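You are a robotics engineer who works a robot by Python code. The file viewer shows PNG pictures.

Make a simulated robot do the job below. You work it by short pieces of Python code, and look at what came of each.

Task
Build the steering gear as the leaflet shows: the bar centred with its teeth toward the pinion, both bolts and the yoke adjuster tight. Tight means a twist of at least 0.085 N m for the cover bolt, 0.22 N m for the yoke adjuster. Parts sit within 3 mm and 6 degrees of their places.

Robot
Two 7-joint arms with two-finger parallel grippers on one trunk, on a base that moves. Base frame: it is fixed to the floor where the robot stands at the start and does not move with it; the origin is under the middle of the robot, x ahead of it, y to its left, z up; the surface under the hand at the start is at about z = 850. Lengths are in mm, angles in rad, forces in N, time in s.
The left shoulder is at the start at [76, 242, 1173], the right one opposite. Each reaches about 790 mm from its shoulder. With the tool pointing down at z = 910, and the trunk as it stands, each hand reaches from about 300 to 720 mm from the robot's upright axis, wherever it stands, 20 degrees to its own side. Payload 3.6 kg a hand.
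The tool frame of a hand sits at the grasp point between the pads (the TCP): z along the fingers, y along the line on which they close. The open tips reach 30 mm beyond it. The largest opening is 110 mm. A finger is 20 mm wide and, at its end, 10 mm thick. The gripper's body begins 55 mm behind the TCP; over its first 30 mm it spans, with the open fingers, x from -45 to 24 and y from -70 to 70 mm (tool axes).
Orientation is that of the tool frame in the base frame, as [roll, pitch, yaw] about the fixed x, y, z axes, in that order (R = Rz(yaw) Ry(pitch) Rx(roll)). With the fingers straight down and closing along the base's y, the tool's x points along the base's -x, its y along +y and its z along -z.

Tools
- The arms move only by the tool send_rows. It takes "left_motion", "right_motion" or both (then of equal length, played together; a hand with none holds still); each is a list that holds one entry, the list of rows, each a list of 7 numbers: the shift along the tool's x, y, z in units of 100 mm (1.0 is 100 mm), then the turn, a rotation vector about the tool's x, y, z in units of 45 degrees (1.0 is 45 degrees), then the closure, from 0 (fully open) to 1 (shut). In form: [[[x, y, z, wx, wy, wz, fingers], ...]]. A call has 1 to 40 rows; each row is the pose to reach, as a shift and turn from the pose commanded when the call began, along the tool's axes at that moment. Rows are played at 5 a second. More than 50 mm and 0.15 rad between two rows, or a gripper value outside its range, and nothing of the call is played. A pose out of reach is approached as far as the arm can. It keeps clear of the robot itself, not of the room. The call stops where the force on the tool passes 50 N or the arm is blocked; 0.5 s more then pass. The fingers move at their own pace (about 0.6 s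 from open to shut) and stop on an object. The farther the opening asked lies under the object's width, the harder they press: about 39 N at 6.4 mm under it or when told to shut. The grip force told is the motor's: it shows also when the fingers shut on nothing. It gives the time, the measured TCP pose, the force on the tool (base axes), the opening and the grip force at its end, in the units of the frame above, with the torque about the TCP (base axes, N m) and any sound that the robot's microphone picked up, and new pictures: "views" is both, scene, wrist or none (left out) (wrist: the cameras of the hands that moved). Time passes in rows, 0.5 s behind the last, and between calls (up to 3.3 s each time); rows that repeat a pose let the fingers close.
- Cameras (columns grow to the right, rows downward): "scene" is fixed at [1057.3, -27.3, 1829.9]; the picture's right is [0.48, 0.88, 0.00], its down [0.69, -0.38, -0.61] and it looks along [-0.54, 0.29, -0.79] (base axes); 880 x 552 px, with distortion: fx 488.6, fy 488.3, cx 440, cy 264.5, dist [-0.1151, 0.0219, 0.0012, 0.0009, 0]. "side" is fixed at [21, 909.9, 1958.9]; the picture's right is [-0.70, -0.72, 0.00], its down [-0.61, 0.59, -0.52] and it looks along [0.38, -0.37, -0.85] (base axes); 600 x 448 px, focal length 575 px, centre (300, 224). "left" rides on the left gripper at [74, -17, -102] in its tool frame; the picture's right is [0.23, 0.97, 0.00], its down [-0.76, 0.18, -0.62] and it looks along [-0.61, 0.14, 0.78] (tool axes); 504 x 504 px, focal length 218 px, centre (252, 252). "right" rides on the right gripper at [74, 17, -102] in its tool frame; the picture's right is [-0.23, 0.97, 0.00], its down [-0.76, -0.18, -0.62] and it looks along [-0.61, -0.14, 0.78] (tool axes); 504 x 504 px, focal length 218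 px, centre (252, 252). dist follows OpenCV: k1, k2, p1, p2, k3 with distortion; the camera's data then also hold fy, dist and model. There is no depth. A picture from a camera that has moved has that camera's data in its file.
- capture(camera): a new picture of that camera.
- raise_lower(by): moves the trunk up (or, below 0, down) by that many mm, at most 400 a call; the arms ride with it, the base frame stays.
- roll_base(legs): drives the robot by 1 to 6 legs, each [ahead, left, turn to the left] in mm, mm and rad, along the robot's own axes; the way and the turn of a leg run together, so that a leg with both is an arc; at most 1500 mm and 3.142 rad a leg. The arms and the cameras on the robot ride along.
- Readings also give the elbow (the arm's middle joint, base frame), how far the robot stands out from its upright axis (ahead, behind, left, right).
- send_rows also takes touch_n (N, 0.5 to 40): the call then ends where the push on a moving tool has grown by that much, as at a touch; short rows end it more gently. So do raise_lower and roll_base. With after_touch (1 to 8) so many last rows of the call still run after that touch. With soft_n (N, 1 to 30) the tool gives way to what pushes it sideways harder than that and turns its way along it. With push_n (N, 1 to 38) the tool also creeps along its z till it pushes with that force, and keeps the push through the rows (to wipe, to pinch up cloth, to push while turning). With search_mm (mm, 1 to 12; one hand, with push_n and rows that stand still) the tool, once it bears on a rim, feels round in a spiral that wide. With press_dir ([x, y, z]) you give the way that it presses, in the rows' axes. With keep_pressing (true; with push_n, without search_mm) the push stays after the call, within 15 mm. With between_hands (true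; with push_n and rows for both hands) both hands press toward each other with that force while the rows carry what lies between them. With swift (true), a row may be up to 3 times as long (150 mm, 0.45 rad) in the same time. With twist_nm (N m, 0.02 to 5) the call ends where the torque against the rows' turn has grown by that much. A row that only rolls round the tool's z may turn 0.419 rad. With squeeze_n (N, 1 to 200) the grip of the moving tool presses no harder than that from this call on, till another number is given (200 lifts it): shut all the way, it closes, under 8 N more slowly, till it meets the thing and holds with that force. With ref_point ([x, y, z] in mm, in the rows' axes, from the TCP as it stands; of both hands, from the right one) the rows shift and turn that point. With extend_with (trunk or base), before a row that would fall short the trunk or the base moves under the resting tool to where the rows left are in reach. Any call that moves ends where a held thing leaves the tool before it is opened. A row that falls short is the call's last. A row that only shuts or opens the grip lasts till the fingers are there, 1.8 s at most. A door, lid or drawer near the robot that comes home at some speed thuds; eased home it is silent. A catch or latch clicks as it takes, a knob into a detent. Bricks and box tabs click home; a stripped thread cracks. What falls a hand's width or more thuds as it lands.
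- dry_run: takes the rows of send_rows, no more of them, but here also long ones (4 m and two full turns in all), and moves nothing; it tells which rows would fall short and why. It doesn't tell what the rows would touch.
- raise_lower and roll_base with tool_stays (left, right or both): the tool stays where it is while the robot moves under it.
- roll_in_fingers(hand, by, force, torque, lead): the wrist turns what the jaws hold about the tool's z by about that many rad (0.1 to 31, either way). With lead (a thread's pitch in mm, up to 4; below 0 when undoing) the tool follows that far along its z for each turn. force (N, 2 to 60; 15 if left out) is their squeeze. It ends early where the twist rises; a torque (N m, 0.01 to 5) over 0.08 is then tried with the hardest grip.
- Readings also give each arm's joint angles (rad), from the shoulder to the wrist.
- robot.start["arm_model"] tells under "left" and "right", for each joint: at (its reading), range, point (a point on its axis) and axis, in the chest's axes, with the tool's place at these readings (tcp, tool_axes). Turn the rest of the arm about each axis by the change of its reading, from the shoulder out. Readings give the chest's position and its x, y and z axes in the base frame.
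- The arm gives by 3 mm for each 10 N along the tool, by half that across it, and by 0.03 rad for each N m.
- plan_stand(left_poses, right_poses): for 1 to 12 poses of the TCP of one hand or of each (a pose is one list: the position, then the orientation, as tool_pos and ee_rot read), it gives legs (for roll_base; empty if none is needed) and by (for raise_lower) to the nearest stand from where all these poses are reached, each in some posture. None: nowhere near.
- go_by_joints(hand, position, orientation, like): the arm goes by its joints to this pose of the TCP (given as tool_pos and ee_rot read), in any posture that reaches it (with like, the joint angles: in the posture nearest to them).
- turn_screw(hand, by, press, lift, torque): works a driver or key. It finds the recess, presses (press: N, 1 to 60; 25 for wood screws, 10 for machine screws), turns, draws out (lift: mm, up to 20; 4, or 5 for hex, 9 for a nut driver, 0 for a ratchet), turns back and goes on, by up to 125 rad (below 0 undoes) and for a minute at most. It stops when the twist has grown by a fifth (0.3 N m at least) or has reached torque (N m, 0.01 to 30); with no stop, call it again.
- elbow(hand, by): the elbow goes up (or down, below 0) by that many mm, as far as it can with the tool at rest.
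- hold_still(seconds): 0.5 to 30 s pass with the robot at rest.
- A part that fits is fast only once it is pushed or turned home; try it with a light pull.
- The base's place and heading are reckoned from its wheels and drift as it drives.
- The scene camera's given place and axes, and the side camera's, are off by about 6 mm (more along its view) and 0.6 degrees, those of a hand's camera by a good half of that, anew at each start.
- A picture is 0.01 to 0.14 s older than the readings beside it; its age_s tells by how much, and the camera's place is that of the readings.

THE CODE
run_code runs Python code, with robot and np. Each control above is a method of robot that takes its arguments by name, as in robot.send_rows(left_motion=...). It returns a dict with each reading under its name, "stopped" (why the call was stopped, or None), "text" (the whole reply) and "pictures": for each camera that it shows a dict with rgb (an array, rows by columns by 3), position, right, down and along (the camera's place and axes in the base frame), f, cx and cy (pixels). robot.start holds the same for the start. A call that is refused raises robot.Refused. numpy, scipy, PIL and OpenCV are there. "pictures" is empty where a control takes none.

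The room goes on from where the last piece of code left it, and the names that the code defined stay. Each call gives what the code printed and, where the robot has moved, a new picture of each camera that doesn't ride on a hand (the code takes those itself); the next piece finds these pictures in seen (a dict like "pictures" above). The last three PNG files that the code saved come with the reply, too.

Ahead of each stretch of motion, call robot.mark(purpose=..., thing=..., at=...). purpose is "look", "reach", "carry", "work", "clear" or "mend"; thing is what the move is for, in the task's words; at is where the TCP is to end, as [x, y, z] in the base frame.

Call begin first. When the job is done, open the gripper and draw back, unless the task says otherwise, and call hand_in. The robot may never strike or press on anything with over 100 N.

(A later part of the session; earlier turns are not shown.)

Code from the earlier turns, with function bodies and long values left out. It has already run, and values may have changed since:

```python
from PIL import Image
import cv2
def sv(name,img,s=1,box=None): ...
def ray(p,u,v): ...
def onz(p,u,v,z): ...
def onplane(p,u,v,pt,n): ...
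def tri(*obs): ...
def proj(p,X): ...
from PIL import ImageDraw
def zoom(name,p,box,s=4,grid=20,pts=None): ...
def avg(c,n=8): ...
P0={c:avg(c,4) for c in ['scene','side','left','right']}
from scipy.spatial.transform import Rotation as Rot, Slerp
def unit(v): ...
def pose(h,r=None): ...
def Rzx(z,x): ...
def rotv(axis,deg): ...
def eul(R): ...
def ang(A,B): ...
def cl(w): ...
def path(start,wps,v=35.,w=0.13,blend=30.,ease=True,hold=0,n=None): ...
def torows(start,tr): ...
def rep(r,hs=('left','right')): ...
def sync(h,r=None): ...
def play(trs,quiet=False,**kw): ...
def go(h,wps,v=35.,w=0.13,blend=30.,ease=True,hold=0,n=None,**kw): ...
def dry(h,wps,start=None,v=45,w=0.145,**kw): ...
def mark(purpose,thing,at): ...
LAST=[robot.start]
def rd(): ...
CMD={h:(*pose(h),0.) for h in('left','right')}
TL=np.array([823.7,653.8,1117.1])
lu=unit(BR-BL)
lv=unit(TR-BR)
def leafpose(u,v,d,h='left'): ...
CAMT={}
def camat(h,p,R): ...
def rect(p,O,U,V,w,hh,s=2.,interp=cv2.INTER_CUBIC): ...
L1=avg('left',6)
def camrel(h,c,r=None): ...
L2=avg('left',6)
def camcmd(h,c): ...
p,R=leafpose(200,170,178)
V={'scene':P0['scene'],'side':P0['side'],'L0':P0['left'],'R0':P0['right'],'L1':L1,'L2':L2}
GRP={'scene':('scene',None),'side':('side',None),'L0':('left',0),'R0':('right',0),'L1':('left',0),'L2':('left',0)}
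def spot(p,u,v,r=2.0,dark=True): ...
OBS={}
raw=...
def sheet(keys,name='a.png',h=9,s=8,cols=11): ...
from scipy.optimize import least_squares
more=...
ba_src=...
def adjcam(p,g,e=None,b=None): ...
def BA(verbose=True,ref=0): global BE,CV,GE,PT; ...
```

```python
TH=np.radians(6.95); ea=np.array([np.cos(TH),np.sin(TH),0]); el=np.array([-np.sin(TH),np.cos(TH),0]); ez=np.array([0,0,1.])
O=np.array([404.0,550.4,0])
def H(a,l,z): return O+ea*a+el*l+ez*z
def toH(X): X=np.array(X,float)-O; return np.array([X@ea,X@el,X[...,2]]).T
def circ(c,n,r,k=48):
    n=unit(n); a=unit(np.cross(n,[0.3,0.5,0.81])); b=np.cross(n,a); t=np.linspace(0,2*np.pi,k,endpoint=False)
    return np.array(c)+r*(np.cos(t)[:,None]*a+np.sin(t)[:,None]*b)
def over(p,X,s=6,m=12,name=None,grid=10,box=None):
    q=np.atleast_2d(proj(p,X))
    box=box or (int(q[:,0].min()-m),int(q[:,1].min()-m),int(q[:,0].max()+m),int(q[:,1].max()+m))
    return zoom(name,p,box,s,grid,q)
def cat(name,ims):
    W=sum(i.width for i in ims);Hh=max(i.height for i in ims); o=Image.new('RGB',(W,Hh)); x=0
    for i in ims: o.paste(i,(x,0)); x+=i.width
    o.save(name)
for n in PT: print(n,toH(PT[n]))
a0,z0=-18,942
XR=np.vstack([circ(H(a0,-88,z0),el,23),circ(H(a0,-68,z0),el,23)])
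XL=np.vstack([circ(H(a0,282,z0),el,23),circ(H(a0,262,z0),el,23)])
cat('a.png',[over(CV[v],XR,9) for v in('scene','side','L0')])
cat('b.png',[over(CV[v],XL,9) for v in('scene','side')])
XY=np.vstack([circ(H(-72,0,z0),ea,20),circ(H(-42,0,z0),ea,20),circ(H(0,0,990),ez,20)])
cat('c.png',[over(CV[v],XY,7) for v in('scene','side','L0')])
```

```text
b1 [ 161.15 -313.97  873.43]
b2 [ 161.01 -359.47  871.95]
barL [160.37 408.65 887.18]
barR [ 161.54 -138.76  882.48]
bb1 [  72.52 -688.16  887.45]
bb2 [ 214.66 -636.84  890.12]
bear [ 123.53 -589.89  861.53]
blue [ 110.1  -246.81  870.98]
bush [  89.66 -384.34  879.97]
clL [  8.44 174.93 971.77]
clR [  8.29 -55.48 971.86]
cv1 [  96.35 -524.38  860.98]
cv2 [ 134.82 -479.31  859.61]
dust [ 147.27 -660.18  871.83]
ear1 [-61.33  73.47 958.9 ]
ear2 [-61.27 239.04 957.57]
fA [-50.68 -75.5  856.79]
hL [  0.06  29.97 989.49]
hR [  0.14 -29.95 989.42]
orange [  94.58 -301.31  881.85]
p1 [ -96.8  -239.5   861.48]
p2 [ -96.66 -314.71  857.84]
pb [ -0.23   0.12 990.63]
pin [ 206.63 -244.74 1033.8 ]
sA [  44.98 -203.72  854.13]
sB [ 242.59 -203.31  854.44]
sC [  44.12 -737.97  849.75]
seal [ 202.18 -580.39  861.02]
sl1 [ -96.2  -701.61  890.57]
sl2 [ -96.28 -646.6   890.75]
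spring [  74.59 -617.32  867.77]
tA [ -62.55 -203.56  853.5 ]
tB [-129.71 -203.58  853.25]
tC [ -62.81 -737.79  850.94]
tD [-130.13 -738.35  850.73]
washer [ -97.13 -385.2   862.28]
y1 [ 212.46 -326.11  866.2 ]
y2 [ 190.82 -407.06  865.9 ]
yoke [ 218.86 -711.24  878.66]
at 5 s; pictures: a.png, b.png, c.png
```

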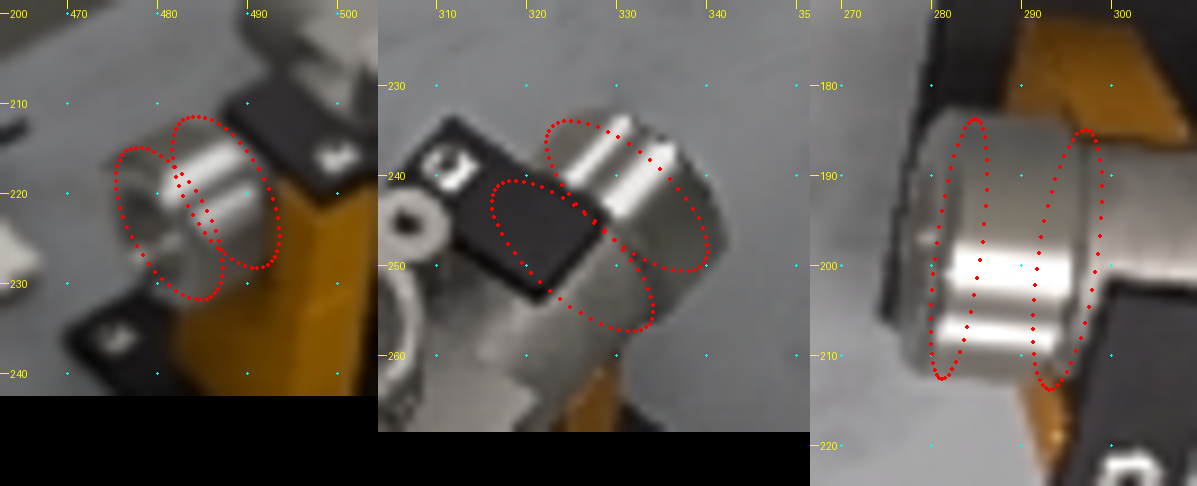

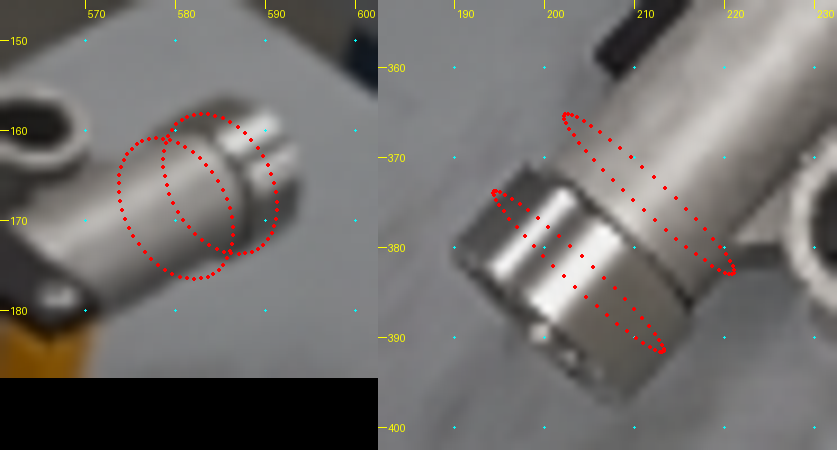

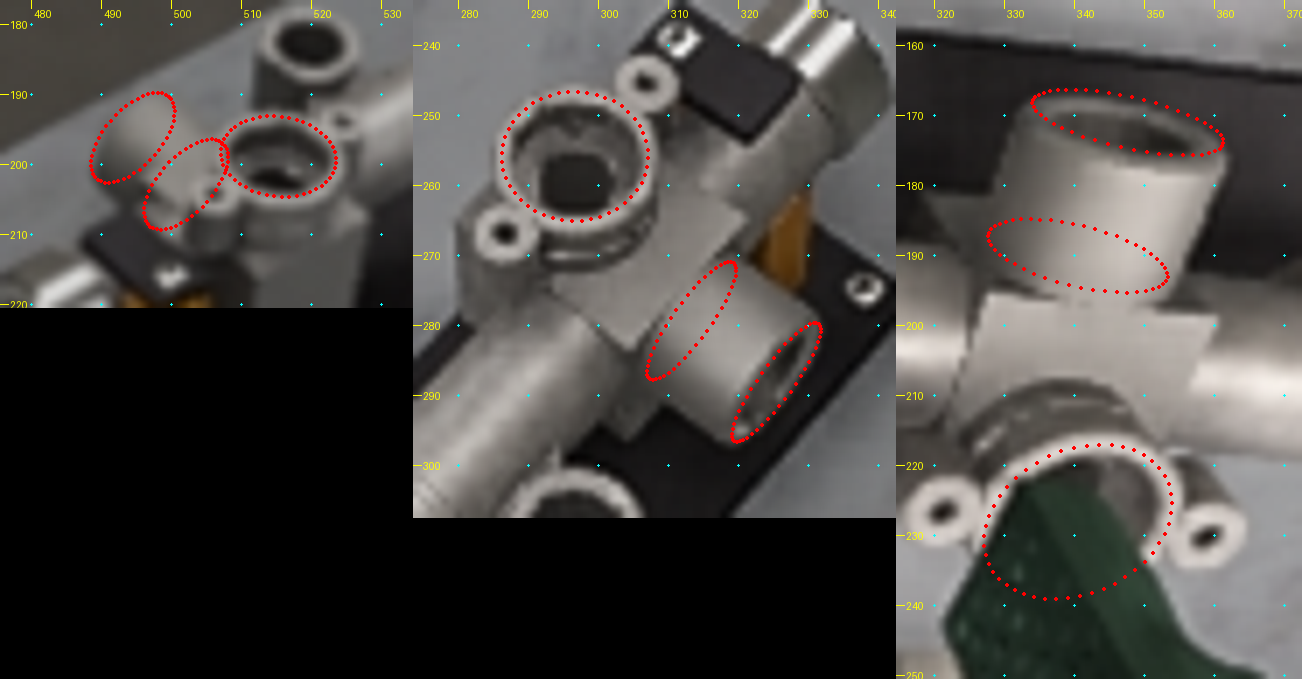

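```python
import time
ik_src=r'''
AM=robot.start['arm_model']
def rodr(a,t):
    K=np.array([[0,-a[2],a[1]],[a[2],0,-a[0]],[-a[1],a[0],0]]); return np.eye(3)+np.sin(t)*K+(1-np.cos(t))*K@K
AX={h:np.array([unit(a) for a in AM[h]['axis']]) for h in AM}; PO={h:np.array(AM[h]['point']) for h in AM}
RG={h:np.array(AM[h]['range']) for h in AM}
def chest(r=None):
    r=r or LAST[0]; return np.array(r['chest position'],float),np.array(r['chest axes'],float).T
def fk(h,q,C):
    R=C[1].copy();t=C[0].copy();ps=[];ax=[]
    for i in range(7):
        ps.append(R@PO[h][i]+t);ax.append(R@AX[h][i])
        Ri=rodr(AX[h][i],q[i]-AM[h]['at'][i]); t=t+R@(PO[h][i]-Ri@PO[h][i]); R=R@Ri
    return R@np.array(AM[h]['tcp'])+t,R@np.array(AM[h]['tool_axes']).T,np.array(ps),np.array(ax)
def ik(h,p,R,q0,C,it=60):
    q=np.array(q0,float)
    for k in range(it):
        pp,RR,ps,ax=fk(h,q,C); e=np.r_[(p-pp)/300,cv2.Rodrigues(R@RR.T)[0].ravel()]
        if np.linalg.norm(e)<1e-3: break
        J=np.vstack([np.cross(ax,pp-ps).T/300,ax.T]); fr=np.ones(7)
        for _ in range(3):
            Jf=J*fr; dq=Jf.T@np.linalg.solve(Jf@Jf.T+2e-3*np.eye(6),e)
            bad=((q+dq<RG[h][:,0]+.02)&(dq<0))|((q+dq>RG[h][:,1]-.02)&(dq>0))
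            if not bad.any(): break
            fr[bad]=0
        q=np.clip(q+dq*min(1,.4/(np.abs(dq).max()+1e-9)),RG[h][:,0]+.02,RG[h][:,1]-.02)
    return q,np.linalg.norm(e)*300
def iks(h,p,R,C,n=25,seed=0):
    rs=np.random.RandomState(seed); out=[]
    for i in range(n):
        q,e=ik(h,p,R,rs.uniform(RG[h][:,0],RG[h][:,1]),C)
        if e<1: out.append(q)
    return out
def standC(a,l,hd,C=None):
    Rz=rotv(ez,hd+np.degrees(TH)); c=np.array([60.5,-4.5,1175.5]); return H(a,l,0)+Rz@c,Rz@rotv([0,1,0],9.07)
'''
exec(ik_src)
r=LAST[0]
for h in('left','right'):
    p,R,ps,ax=fk(h,r[h+'_joint angles'],chest()); print(p,r[h+'_tool_pos'],ps[3],r[h+'_elbow'],np.linalg.norm(np.diff(np.vstack([ps,p]),axis=0),axis=1))
def Rd(yaw=0): # fingers down, camera toward robot, yaw in deg relative to bench
    return rotv(ez,yaw)@Rzx(-ez,-ea)
def PS(p,R): return [float(x) for x in list(p)+list(eul(R))]
Lp=[PS(H(-18,340,942),Rzx(-el-ez,el-ez)),PS(H(161,135,884),Rzx(ea*.6-ez,el)),PS(H(-18,-385,942),Rzx(-ez,el)),PS(H(0,0,1060),Rd())]
Rp=[PS(H(219,-711,890),Rd()),PS(H(207,-245,1020),Rd()),PS(H(0,0,1150),Rd(45)),PS(H(202,-580,880),Rd()),PS(H(-97,-385,885),Rd())]
print(robot.plan_stand(left_poses=Lp,right_poses=Rp)['text'])
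print(robot.plan_stand(left_poses=Lp)['text'])
print(robot.plan_stand(right_poses=Rp)['text'])
for uv in[(0,43),(504,109)]: print('edge',toH(onz(CV['L0'],*uv,850)))
print('edge',toH(onz(CV['scene'],582.5,142.5,850)),toH(onz(CV['scene'],184,358,850)))
for z in (100,200,300): print('base',onz(CV['R0'],195,67,z),onz(CV['L0'],185,35,z))
zoom('a.png',P0['side'],(380,150,600,448),4)
zoom('b.png',P0['scene'],(100,150,400,552),3)
```

```text
[ 700.89  446.84 1042.11] [700.6, 447.5, 1041.9] [ 306.67  435.58 1259.94] [304.1, 436.4, 1264.0] [ 68.1   93.53 220.37  96.62 195.81  55.01 135.02]
[ 342.39   62.68 1153.98] [342.9, 62.0, 1154.8] [ 353.65 -225.27 1317.72] [352.1, -227.5, 1318.8] [ 68.1   93.52 220.33  96.64 195.8   54.97 135.05]
legs: None
by: None
legs: [[75.0, 300.0, 0.0]]
by: 0.0
legs: [[150.0, 150.0, 0.0], [0.0, 0.0, 1.047]]
by: 200.0
edge [-166.04 -512.48  850.  ]
edge [-169.09  258.69  850.  ]
edge [-165.09  458.31  850.  ] [-157.36 -832.74  850.  ]
base [ 186.94 -138.69  100.  ] [192.71  96.2  100.  ]
base [ 193.9  -119.68  200.  ] [198.25 120.19 200.  ]
base [ 200.85 -100.67  300.  ] [203.79 144.18 300.  ]
at 5 s; pictures: scene, side, a.png, b.png
```

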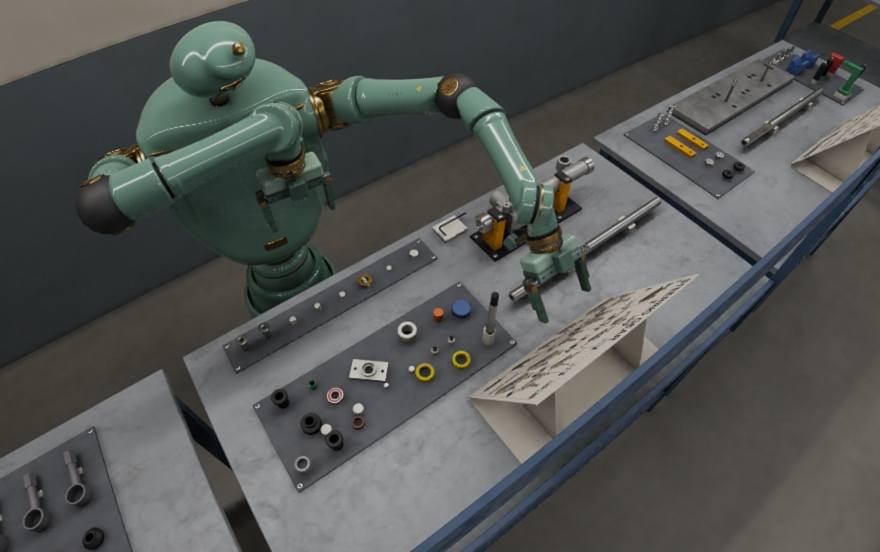

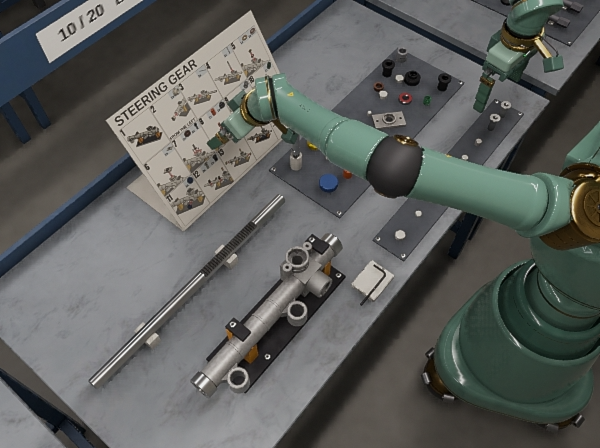

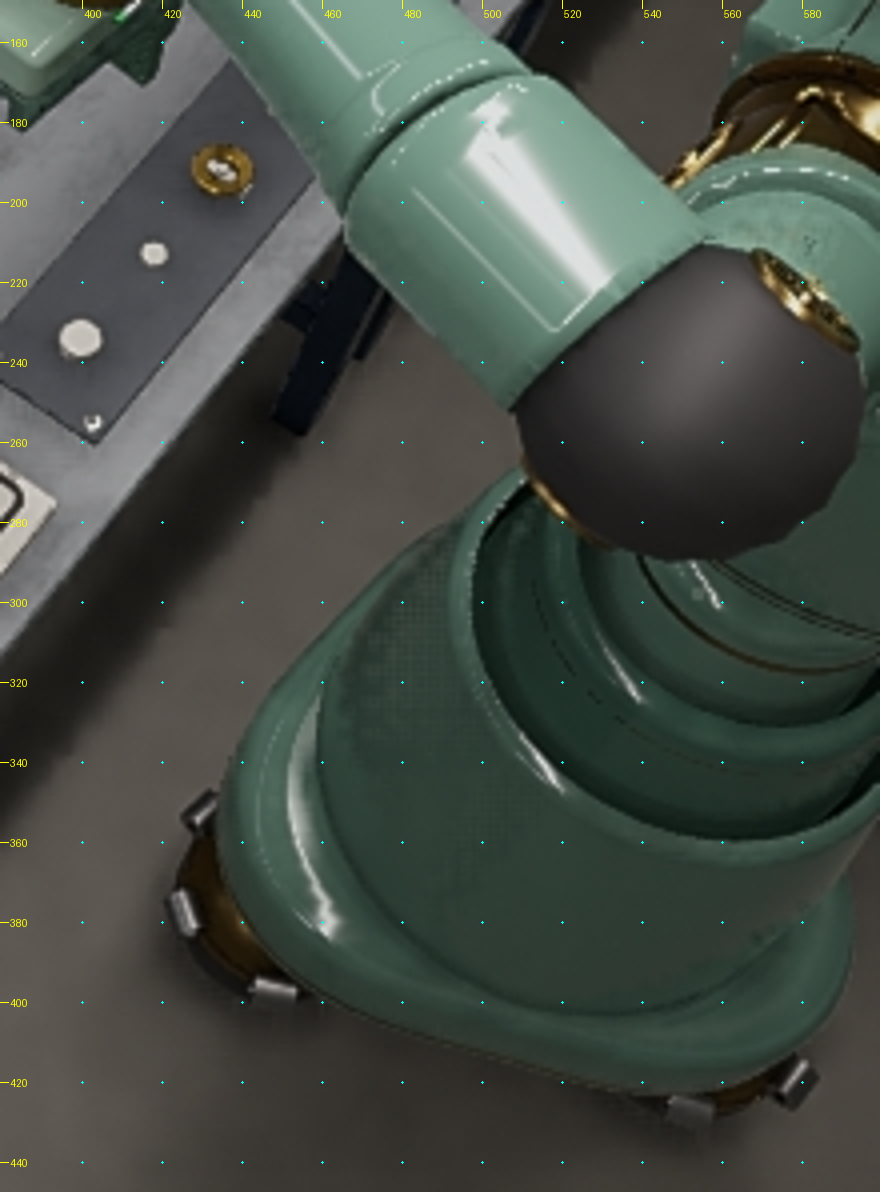

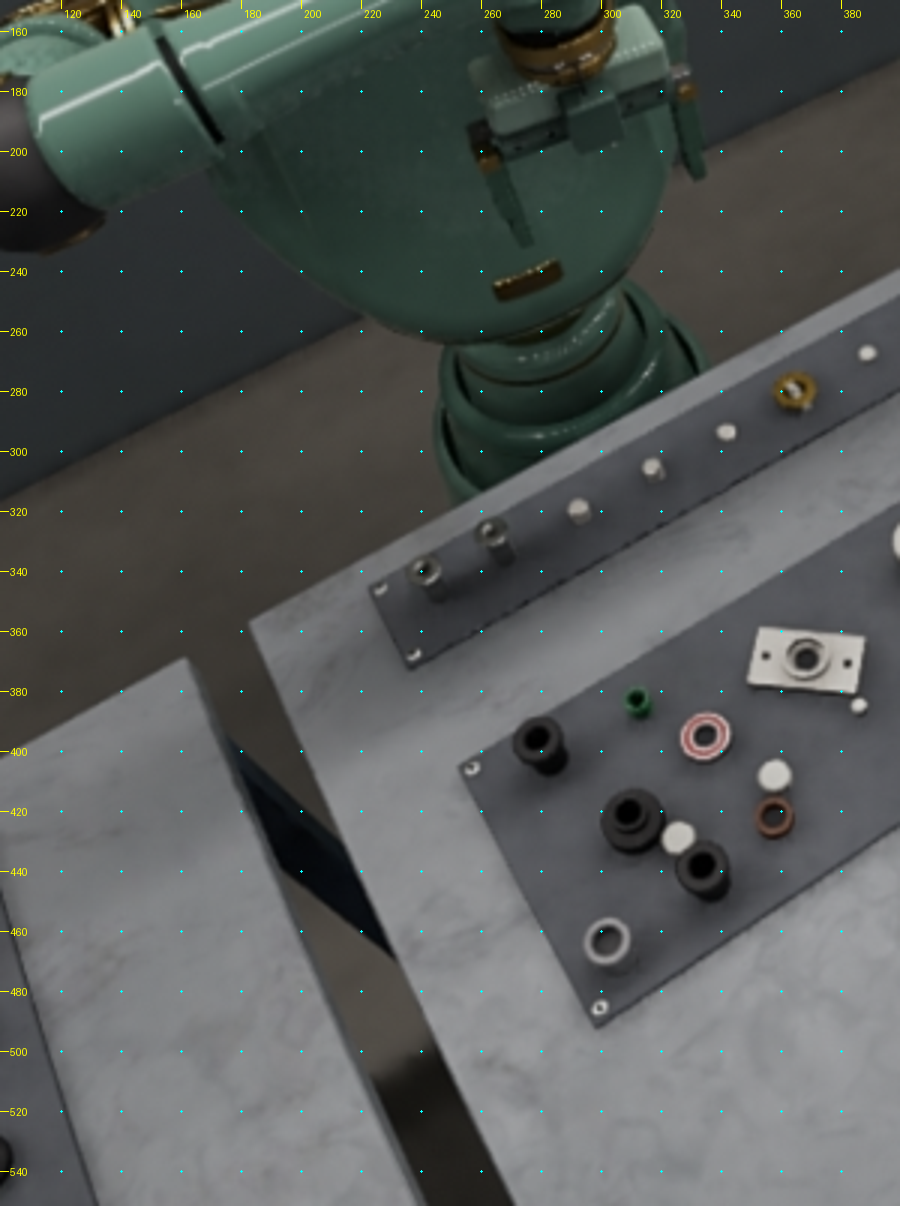

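```python
def shoulder(h,C): return C[0]+C[1]@PO[h][1]
def wd(h,p,R,C): return np.linalg.norm(p-R[:,2]*189-shoulder(h,C))
s2=np.sqrt(.5)
tests={'bushIn45':('left',H(-18,350,962),Rzx(-el-ez,el-ez)),'bushIn':('left',H(-18,360,942),Rzx(-el,ez)),
'barPickL':('left',H(150,135,902),Rzx(ea*.58-ez,el)),'barStartL':('left',H(-18,-380,962),Rzx(-ez,el)),'barStartR':('right',H(-18,-380,962),Rzx(-ez,el)),
'barPickR':('right',H(150,135,902),Rzx(ea*.58-ez,el)),
'pinPickR':('right',H(207,-245,1040),Rd()),'pinPickL':('left',H(207,-245,1040),Rd()),'boreR':('right',H(0,0,1180),Rd()),'boreRlo':('right',H(0,0,1020),Rd()),'boreL':('left',H(0,0,1030),Rd()),
'sealR':('right',H(202,-580,885),Rd()),'yokeR':('right',H(219,-711,895),Rd()),'bb2R':('right',H(215,-637,900),Rd()),'washR':('right',H(-97,-385,885),Rd()),'ear2L':('left',H(-61,239,990),Rd()),'boltL':('left',H(161,-314,895),Rd())}
sts=[(-430,-230,15),(-430,-230,0),(-430,-250,22),(-430,-280,25),(-430,-130,0),(-430,-60,0),(-430,-150,15),(-430,-60,15)]
print(' '*10,*['%14s'%str(s).replace(' ','') for s in sts])
for n,(h,p,R) in tests.items(): print('%-10s'%n,*['%14d'%wd(h,p,R,standC(*s)) for s in sts])
for h in('left','right'):
    print(h,[ (q4,round(float(np.linalg.norm(fk(h,[0,1,0,q4,0,0,0],chest())[2][5]-shoulder(h,chest()))))) for q4 in(.05,.2,.4,.6,.8,1,1.5,2,2.5)])
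print(np.degrees(np.arccos(AX['left'][4]@AX['left'][5])),np.degrees(np.arccos(AX['left'][6]@AX['left'][5])))
for q6 in(0,.5,1,1.5,2,2.5,2.86):
    p,R,ps,ax=fk('left',[0,1,0,1,0,q6,0],chest()); print(q6,np.degrees(np.arccos(-ax[4]@R[:,2])))
```

```text
(-430,-230,15)  (-430,-230,0) (-430,-250,22) (-430,-280,25)  (-430,-130,0)   (-430,-60,0) (-430,-150,15)  (-430,-60,15)
bushIn45              615            586            649            681            508            458            557            499
bushIn                700            676            733            764            599            549            642            582
barPickL              495            438            529            550            420            421            482            484
barStartL             563            510            571            561            589            648            622            694
barStartR             280            346            256            252            332            340            272            290
barPickR              685            741            673            687            661            608            618            547
pinPickR              538            606            515            515            575            563            514            500
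pinPickL              677            614            698            700            661            701            712            760
boreR                 567            623            556            568            550            505            507            446
boreRlo               533            592            521            534            515            466            468            402
boreL                 417            353            447            461            369            395            428            457
sealR                 518            570            493            478            596            624            544            585
yokeR                 579            621            556            537            666            703            619            673
bb2R                  545            593            521            504            627            660            577            624
washR                 224            286            203            203            271            282            216            241
ear2L                 415            370            452            480            318            295            379            356
boltL                 670            610            687            686            668            714            714            769
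left [(0.05, 601), (0.2, 603), (0.4, 600), (0.6, 590), (0.8, 575), (1, 555), (1.5, 479), (2, 374), (2.5, 246)]
right [(0.05, 601), (0.2, 603), (0.4, 600), (0.6, 590), (0.8, 575), (1, 555), (1.5, 479), (2, 374), (2.5, 246)]
59.98597931465984 59.98758784949525
0 0.7403514446142828
0.5 24.748693102530158
1 49.057781717885476
1.5 72.34655661858656
2 93.54153502921503
2.5 110.51318799408867
2.86 118.03377132001226
at 5 s; pictures: none, as the robot has not moved
```

```python
def tips(p,R,w,z=30,hw=10):
    return np.array([p+R@np.array([x,s*w/2,zz]) for s in(-1,1) for x in(-hw,hw) for zz in(z,z-10,z-20,z-30)])
NOM={'left':(np.array([75,-18,-102.1]),CAMT['left'][1]),'right':CAMT['right']}
def toolcam(h,img):
    t,M=NOM[h]; return dict(rgb=img,position=t,right=M[:,0],down=M[:,1],along=M[:,2],f=217.9,cx=252.,cy=252.)
ims=[]
for h,im in(('left',L2['rgb']),('right',P0['right']['rgb'])):
    c=toolcam(h,np.clip(255*(im/255.)**.6,0,255).astype(np.uint8)); X=tips(np.zeros(3),np.eye(3),110)
    cat('a.png' if h=='left' else 'b.png',[over(c,X[:8],10,16),over(c,X[8:],10,16)])
```

```text
at 5 s; pictures: a.png, b.png
```

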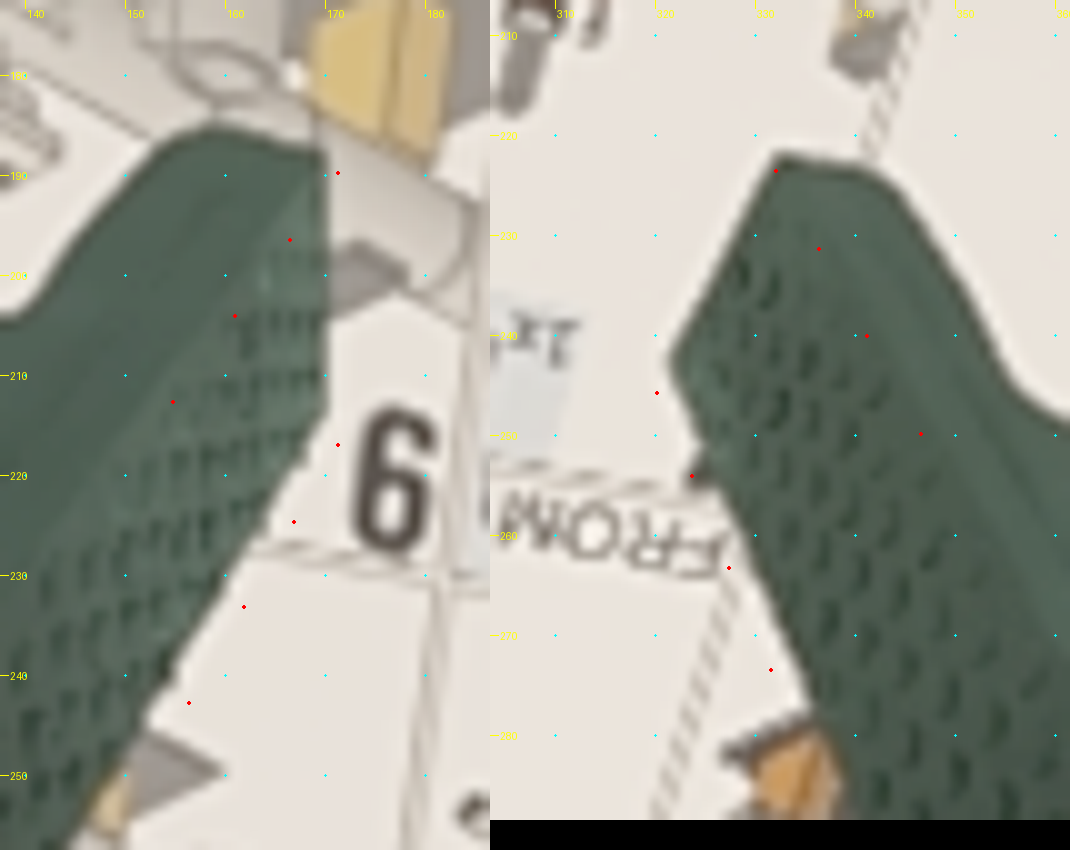

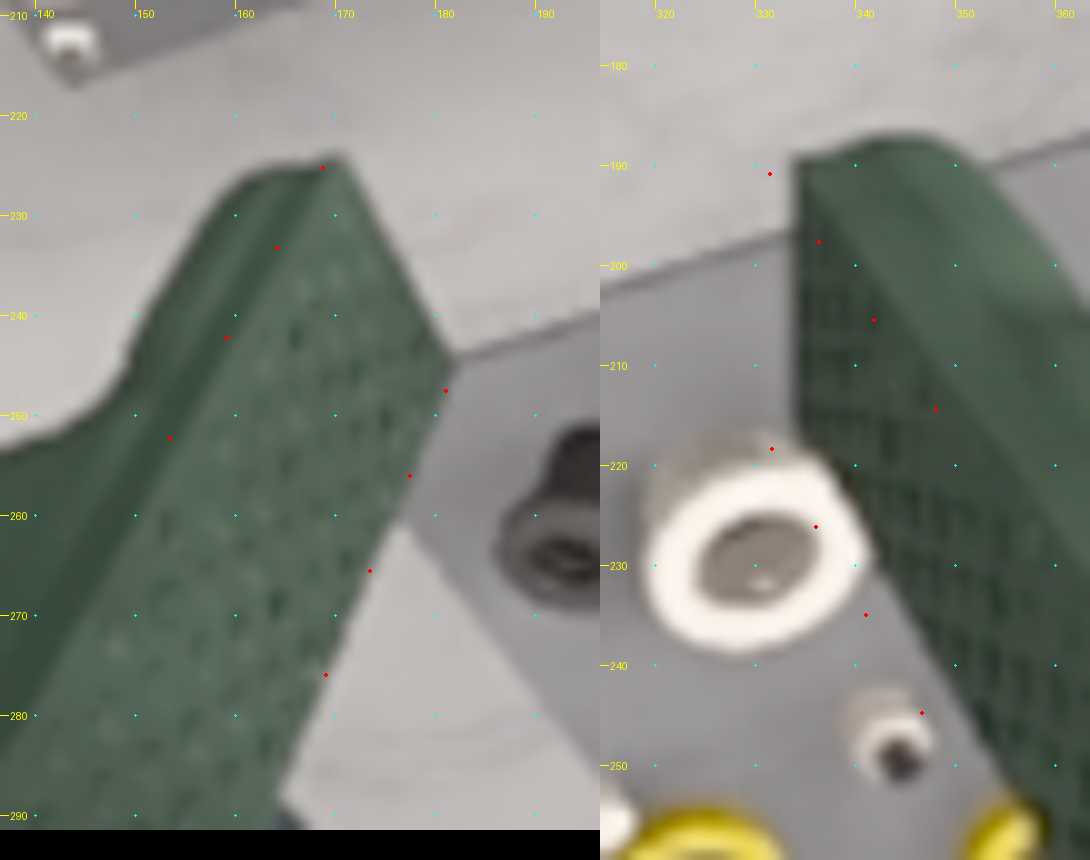

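```python
def sim(h,q,start,wps,C,show=True):
    q=np.array(q,float); mid=RG[h].mean(1); hw=(RG[h][:,1]-RG[h][:,0])/2
    for wp in wps:
        worst=0
        for p,R,g in path(start,[wp],30,.1,ease=False):
            pp,RR,ps,ax=fk(h,q,C); J=np.vstack([np.cross(ax,pp-ps).T/300,ax.T]); n=np.linalg.svd(J)[2][-1]
            gr=((q-mid)/hw)**7/hw; q=q-n*np.clip(n@gr*1.5,-.08,.08)
            q,e=ik(h,p,R,q,C); worst=max(worst,e)
        start=(p,R,0)
        if show: print('  at',toH(p),'q',q,'elbow',toH(fk(h,q,C)[2][3]),'err %.1f'%worst)
    return q,start
q0=LAST[0]['left_joint angles']
for yaw,xin in[(0,-ea),(90,ez),(45,ez-ea),(0,ez)]:
    print(yaw,xin)
    q,st=sim('left',q0,CMD['left'],[(H(90,-384,1000),Rd(yaw)),(H(90,-384,904),Rd(yaw)),(H(90,-384,1100),Rd(yaw))],chest())
    C0=chest();C1=standC(-430,-50,0); T=C1[1]@C0[1].T; st=(C1[0]+T@(st[0]-C0[0]),T@st[1],0)
    sim('left',q,st,[(H(-18,380,1050),Rzx(-el-ez,rotv(ea,45)@xin)),(H(-18,370,942),Rzx(-el,xin)),(H(-18,325,942),Rzx(-el,xin))],C1)
```

```text
0 [-0.99 -0.12 -0.  ]
  at [  90. -384. 1000.] q [-1.05  2.54  1.11  1.62  2.32 -1.54  1.49] elbow [ -85.9  -145.63 1256.59] err 12.1
  at [  90. -384.  904.] q [-1.07  2.53  0.87  1.72  2.12 -1.16  1.38] elbow [ -86.33 -138.04 1246.04] err 43.1
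  at [  90. -384. 1100.] q [-1.11  2.55  1.49  1.51  2.51 -2.05  1.73] elbow [ -83.21 -148.79 1252.08] err 32.8
  at [ -18.  380. 1050.] q [ 0.45  1.16  0.17  1.58  2.79 -2.36  1.16] elbow [-288.33  474.74 1065.3 ] err 36.8
  at [-18. 370. 942.] q [ 0.2   0.77  0.26  1.46  2.76 -2.03  0.78] elbow [-313.72  410.08  955.78] err 107.7
  at [-18. 325. 942.] q [ 0.19  0.63  0.3   1.55  2.75 -2.05  0.86] elbow [-314.38  378.35  927.25] err 98.7
90 [0. 0. 1.]
  at [  90. -384. 1000.] q [-0.95  2.55  0.93  1.6   2.4  -1.37  2.83] elbow [ -94.32 -142.73 1277.09] err 35.2
  at [  90. -384.  904.] q [-0.98  2.53  0.76  1.74  2.18 -1.06  2.85] elbow [ -93.68 -135.4  1265.88] err 57.4
  at [  90. -384. 1100.] q [-0.77  2.52  0.97  1.58  2.59 -1.57  2.85] elbow [-119.69 -133.9  1319.51] err 46.9
  at [ -18.  380. 1050.] q [ 0.41  1.34  0.    1.57  2.83 -2.09  2.49] elbow [-304.2   490.95 1112.2 ] err 30.0
  at [-18. 370. 942.] q [ 0.16  0.77  0.27  1.47  2.84 -2.01  2.33] elbow [-322.34  408.87  953.28] err 91.6
  at [-18. 325. 942.] q [ 0.17  0.72  0.22  1.51  2.84 -2.01  2.33] elbow [-318.4   397.25  942.63] err 79.1
45 [-0.99 -0.12  1.  ]
  at [  90. -384. 1000.] q [-1.07  2.55  1.14  1.61  2.31 -1.57  2.29] elbow [ -84.16 -146.49 1251.96] err 9.8
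  at [  90. -384.  904.] q [-1.06  2.53  0.86  1.72  2.13 -1.15  2.16] elbow [ -86.51 -138.81 1248.04] err 43.5
  at [  90. -384. 1100.] q [-1.08  2.55  1.45  1.51  2.51 -2.02  2.49] elbow [ -85.14 -148.45 1258.07] err 33.0
  at [ -18.  380. 1050.] q [ 0.38  1.39 -0.02  1.58  2.79 -1.99  1.62] elbow [-309.46  493.83 1124.11] err 37.4
  at [-18. 370. 942.] q [ 0.2   0.78  0.27  1.47  2.78 -2.05  1.63] elbow [-312.66  411.15  957.07] err 103.0
  at [-18. 325. 942.] q [ 0.19  0.64  0.29  1.54  2.78 -2.06  1.64] elbow [-314.14  381.01  929.38] err 87.3
0 [0. 0. 1.]
  at [  90. -384. 1000.] q [-1.05  2.54  1.11  1.62  2.32 -1.54  1.49] elbow [ -85.9  -145.63 1256.59] err 12.1
  at [  90. -384.  904.] q [-1.07  2.53  0.87  1.72  2.12 -1.16  1.38] elbow [ -86.33 -138.04 1246.04] err 43.1
  at [  90. -384. 1100.] q [-1.11  2.55  1.49  1.51  2.51 -2.05  1.73] elbow [ -83.21 -148.79 1252.08] err 32.8
  at [ -18.  380. 1050.] q [ 0.43  1.26  0.08  1.58  2.84 -2.26  2.63] elbow [-296.74  484.35 1089.71] err 23.1
  at [-18. 370. 942.] q [ 0.15  0.77  0.27  1.49  2.83 -1.99  2.32] elbow [-324.28  408.9   953.07] err 95.0
  at [-18. 325. 942.] q [ 0.16  0.72  0.23  1.53  2.82 -1.99  2.33] elbow [-320.12  397.    942.17] err 82.3
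at 5 s; pictures: none, as the robot has not moved
```

```python
def fam(h,p,R,C,n=60,k=7):
    qs=iks(h,p,R,C,n); out=[]
    for br in(-1,1):
        s=[q for q in qs if np.sign(q[5])==br]; s.sort(key=lambda q:fk(h,q,C)[2][3][2])
        for i in sorted(set(np.linspace(0,len(s)-1,k).astype(int))) if s else []:
            print('   ',s[i],'elbow',toH(fk(h,s[i],C)[2][3]).round())
    if not qs: print('    none')
C1=standC(-430,-50,0)
print('level');fam('left',H(-18,330,942),Rzx(-el,ez),C1)
print('45');fam('left',H(-18,315,956),Rzx(-el-ez,ez),C1)
print('pick');fam('left',H(90,-384,904),Rd(45),chest())
dry('left',[((560,400,1120),Rd(20)),(H(90,-384,1000),Rd(90)),(H(90,-384,904),Rd(90))])
```

```text
level
    [ 0.61  1.21 -0.82  1.23 -2.72 -2.01  1.82] elbow [-276.  471. 1064.]
    [ 0.7   1.24 -0.97  1.23 -2.67 -2.    1.77] elbow [-271.  474. 1074.]
    [ 1.    1.27 -1.41  1.23 -2.54 -1.98  1.65] elbow [-258.  477. 1098.]
    [ 0.34  0.71  0.22  1.23 -1.95  2.55 -2.54] elbow [-279.  396.  950.]
    [ 0.32  0.8   0.1   1.23 -1.74  2.41 -2.49] elbow [-286.  412.  965.]
    [ 0.32  0.86  0.01  1.23 -1.6   2.32 -2.48] elbow [-289.  424.  977.]
    [ 0.4   1.09 -0.41  1.23 -1.16  2.09 -2.55] elbow [-287.  458. 1029.]
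    [ 0.47  1.15 -0.58  1.23 -1.04  2.05 -2.6 ] elbow [-283.  465. 1045.]
    [ 0.77  1.25 -1.08  1.23 -0.81  1.99 -2.72] elbow [-268.  475. 1081.]
    [ 0.97  1.27 -1.36  1.23 -0.71  1.98 -2.78] elbow [-260.  477. 1095.]
45
    [ 0.98  1.47 -1.02  1.74  2.7  -1.49  2.06] elbow [-299.  495. 1145.]
    [-0.72  1.73  0.53  1.74  2.84 -1.33  1.85] elbow [-285.  493. 1194.]
    [ 1.9  -0.08  2.02  1.74 -0.75 -2.46  0.92] elbow [ -40.  188. 1213.]
    [ 2.03 -0.01  2.16  1.74 -1.05 -2.17  0.76] elbow [ -47.  209. 1249.]
    [-0.51  2.28 -0.2   1.74 -2.68 -1.13  1.11] elbow [-204.  427. 1311.]
    [-0.52  2.32 -0.23  1.74 -2.62 -1.14  1.07] elbow [-198.  420. 1316.]
    [ 0.32  0.95  0.14  1.74 -2.16  2.24 -2.06] elbow [-293.  442. 1001.]
    [ 0.31  0.96  0.13  1.74 -2.13  2.21 -2.05] elbow [-294.  445. 1004.]
    [ 0.3   1.16 -0.04  1.74 -1.8   1.9  -1.94] elbow [-304.  473. 1053.]
    [ 0.39  1.34 -0.29  1.74 -1.54  1.67 -1.92] elbow [-304.  489. 1101.]
    [ 1.71  1.48 -1.81  1.74 -1.21  1.42 -1.98] elbow [-294.  495. 1165.]
    [ 2.11  1.46 -2.25  1.74 -1.14  1.38 -2.  ] elbow [-290.  495. 1177.]
    [2.34 0.3  2.52 1.74 0.48 1.57 2.88] elbow [ -97.  295. 1322.]
pick
    [ 1.09  0.44 -0.83  1.53  1.9  -2.46  2.62] elbow [-105. -185. 1015.]
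    [ 1.2   0.51 -1.01  1.53  1.9  -2.26  2.55] elbow [ -96. -168. 1041.]
    [ 1.72  0.58 -1.81  1.53  2.04 -1.58  2.32] elbow [ -71. -153. 1163.]
    [ 1.23  0.53 -1.07  1.53 -2.8   2.21 -2.17] elbow [ -93. -164. 1050.]
    [ 1.25  0.53 -1.09  1.53 -2.77  2.19 -2.15] elbow [ -92. -163. 1053.]
    [ 1.32  0.56 -1.2   1.53 -2.63  2.08 -2.06] elbow [ -88. -157. 1070.]
    [ 1.5   0.6  -1.48  1.53 -2.34  1.85 -1.89] elbow [ -78. -149. 1113.]
16 rows: left hand would fall short: row 14, 15, 16 (row 14: joint 2, 7 at its end (1 is at the shoulder); short by 10.0 mm and 0.035 rad; another posture of the arm reaches the last pose; with extend_with the robot looks for a place from which the rows are in reach)
at 5 s; pictures: scene, side
```

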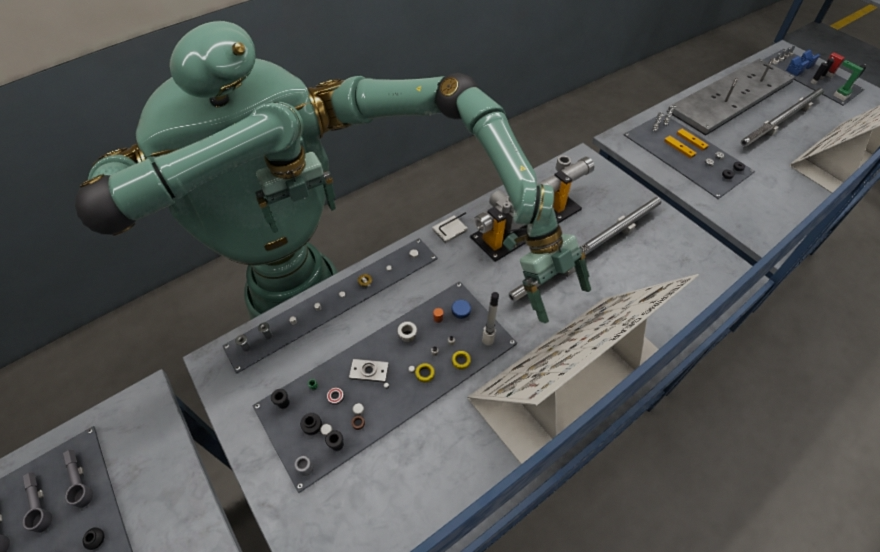

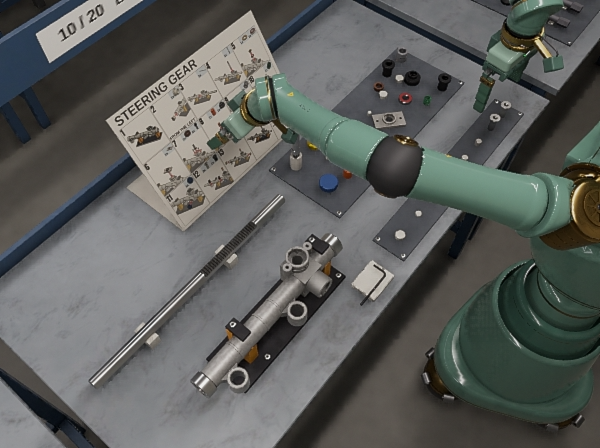

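```python
ik2=r'''
def wrap(a): return (a+np.pi)%(2*np.pi)-np.pi
def sp1(k,p,q):
    p=p-k*(k@p);q=q-k*(k@q); return np.arctan2(k@np.cross(p,q),p@q)
def dec3(a,b,c,M):
    # M=R(a,t1)R(b,t2)R(c,t3)
    v=M@c; ab=a@b; al=(ab*(b@c)-a@v)/(ab*ab-1); be=(ab*(a@v)-b@c)/(ab*ab-1); x=np.cross(a,b)
    g2=(1-al*al-be*be-2*al*be*ab)/(x@x)
    if g2<0: return []
    out=[]
    for s in(1,-1):
        z=al*a+be*b+s*np.sqrt(g2)*x; t2=sp1(b,c,z); t1=sp1(a,z,v)
        N=rodr(b,-t2)@rodr(a,-t1)@M; out.append(np.array([t1,t2,sp1(c,b,N@b)]))
    return out
def ika(h,p,R,C,psis=np.radians(np.arange(-30,181,10))):
    """psi: 0 elbow down, 90 out, 180 up. returns list of (psi,sb,wb,q,margin,elbow)"""
    A=AX[h];Pn=PO[h];at=np.array(AM[h]['at']);S=Pn[1];W0=Pn[5];T0=np.array(AM[h]['tool_axes']).T
    U,_,Vt=np.linalg.svd(T0);T0=U@Vt
    Rc=C[1].T@R@T0.T; W=C[1].T@(p-C[0])-Rc@(np.array(AM[h]['tcp'])-W0); d=np.linalg.norm(W-S)
    qs=np.linspace(.22,2.6,60); ds=[np.linalg.norm(Pn[3]+rodr(A[3],t-at[3])@(W0-Pn[3])-S) for t in qs] if h not in DS else DS[h]; DS[h]=ds
    if d>ds[0] or d<ds[-1]: return []
    q4=np.interp(-d,-np.array(ds),qs); R4=rodr(A[3],q4-at[3]); w=unit(Pn[3]+R4@(W0-Pn[3])-S)
    e=unit(Pn[3]-S-w*(w@(Pn[3]-S))); F0=np.stack([w,e,np.cross(w,e)],1); u=unit(W-S)
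    dn=C[1].T@np.array([0,0,-1.]); dn=unit(dn-u*(u@dn)); ot=np.cross(u,dn)*(1 if h=='left' else -1); out=[]
    for ps in psis:
        ee=dn*np.cos(ps)+ot*np.sin(ps); Rs=np.stack([u,ee,np.cross(u,ee)],1)@F0.T; E=C[0]+C[1]@(S+Rs@(Pn[3]-S))
        for t in dec3(A[0],A[1],A[2],Rs):
            for s in dec3(A[4],A[5],A[6],R4.T@Rs.T@Rc):
                q=np.r_[wrap(t+at[:3]),q4,wrap(s+at[4:])]
                m=np.minimum(q-RG[h][:,0],RG[h][:,1]-q).min()
                out.append((round(np.degrees(ps)),1 if q[1]<np.pi/2 else 2,'A' if (q[5]<0)==(h=='left') else 'B',q,m,E))
    return out
def show(n,h,p,R,C,mm=.08,sbs=(1,2)):
    s=ika(h,p,R,C); print(n,'' if s else 'UNREACHABLE')
    for sb in sbs:
        for wb in 'AB':
            k=[x for x in s if x[1]==sb and x[2]==wb and x[4]>mm]
            if k:
                b=max(k,key=lambda x:min(x[4],.5)-abs(x[0]-80)*.002); print('    %d%s'%(sb,wb),'psi',[x[0] for x in k][0],'..',[x[0] for x in k][-1],'(%d)'%len(k),'best',b[0],b[3],toH(b[5]).round())
DS={}
'''
exec(ik2)
C0=chest(); C1=standC(-430,-50,0); C2=standC(-430,-250,20)
for yaw in(-90,-45,0,45,90): show('pick %d'%yaw,'left',H(90,-384,904),Rd(yaw),C0)
for nm,x in(('up',ez),('robot',-ea),('away',ea)): show('level '+nm,'left',H(-18,330,942),Rzx(-el,x),C1)
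for s in(1,-1):
    show('barpick x=%d el'%s,'left',H(150,135,902),Rzx(ea*.58-ez,s*el),C1)
    show('barstart','left',H(-18,-380,962),Rzx(-ez,s*el),C2)
    show('barend tilt back','left',H(-12,-130,962),Rzx(-ez-.27*ea,s*el),C2)
    show('regrip','left',H(-32,-330,956),Rzx(-ez+ea,s*el),C2)
```

```text
pick -90 
    1A psi 40 .. 130 (10) best 80 [ 1.44  0.59 -1.39  1.53  1.95 -1.92  0.09] [ -81. -151. 1099.]
    1B psi 40 .. 130 (8) best 90 [ 1.58  0.6  -1.6   1.53 -2.23  1.75  2.09] [ -75. -149. 1131.]
pick -45 
    1A psi 40 .. 130 (10) best 80 [ 1.44  0.59 -1.39  1.53  1.95 -1.92  0.87] [ -81. -150. 1099.]
    1B psi 40 .. 90 (4) best 80 [ 1.44  0.59 -1.39  1.53 -2.43  1.92  2.77] [ -81. -150. 1099.]
pick 0 
    1A psi 40 .. 130 (10) best 80 [ 1.44  0.59 -1.39  1.53  1.95 -1.92  1.66] [ -81. -150. 1099.]
    1B psi 40 .. 130 (8) best 110 [ 1.85  0.55 -2.    1.53 -1.85  1.43 -2.49] [ -68. -163. 1193.]
pick 45 
    1A psi 40 .. 130 (10) best 80 [ 1.44  0.59 -1.39  1.53  1.95 -1.92  2.44] [ -81. -151. 1099.]
    1B psi 40 .. 130 (8) best 90 [ 1.58  0.6  -1.6   1.53 -2.23  1.75 -1.84] [ -75. -149. 1131.]
pick 90 
    1A psi 40 .. 130 (3) best 40 [ 1.    0.35 -0.66  1.53  1.92 -2.69 -2.78] [-115. -208.  990.]
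    1B psi 40 .. 130 (8) best 90 [ 1.58  0.6  -1.6   1.53 -2.23  1.75 -1.05] [ -75. -149. 1131.]
level up 
    1A psi 90 .. 130 (5) best 120 [ 1.32  1.27 -1.85  1.23 -2.41 -1.98  1.55] [-244.  476. 1118.]
    1B psi 40 .. 120 (9) best 70 [ 0.34  0.99 -0.2   1.23 -1.34  2.18 -2.51] [-290.  445. 1006.]
level robot 
    1A psi 90 .. 130 (5) best 120 [ 1.32  1.27 -1.85  1.23 -2.41 -1.98 -0.02] [-244.  476. 1118.]
    1B psi 40 .. 130 (10) best 80 [ 0.4   1.09 -0.4   1.23 -1.16  2.1   2.16] [-287.  458. 1028.]
level away 
    1A psi 90 .. 90 (1) best 90 [ 0.51  1.17 -0.65  1.23 -2.78 -2.04 -2.82] [-281.  467. 1051.]
    1B psi 40 .. 130 (10) best 80 [ 0.4   1.09 -0.4   1.23 -1.16  2.1  -0.98] [-287.  458. 1028.]
barpick x=1 el 
    1A psi -20 .. 130 (16) best 80 [ 1.33  0.72 -1.38  1.79  1.25 -1.55 -0.  ] [-114.  370. 1079.]
    1B psi -20 .. 120 (10) best 110 [ 1.83  0.66 -2.06  1.79 -2.46  1.14  2.66] [ -87.  357. 1186.]
barstart 
barend tilt back 
    1A psi 60 .. 130 (8) best 80 [ 1.58  0.06 -1.46  1.43  2.43 -2.24  0.27] [-142.   97. 1128.]
    1B psi 70 .. 150 (9) best 80 [ 1.58  0.06 -1.46  1.43 -2.31  2.24  1.8 ] [-142.   97. 1128.]
regrip 
barpick x=-1 el 
    1A psi -20 .. 130 (8) best 10 [ 0.64  0.07 -0.23  1.79  0.81 -2.15  2.56] [-180.  203.  910.]
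    1B psi -20 .. 130 (11) best 110 [ 1.83  0.66 -2.06  1.79 -2.46  1.14 -0.48] [ -87.  357. 1186.]
barstart 
barend tilt back 
    1A psi 60 .. 130 (4) best 70 [ 1.47  0.04 -1.32  1.43  2.45 -2.45 -2.73] [-145.   90. 1099.]
    1B psi 70 .. 150 (9) best 80 [ 1.58  0.06 -1.46  1.43 -2.31  2.24 -1.34] [-141.   97. 1128.]
regrip
at 5 s; pictures: none, as the robot has not moved
```

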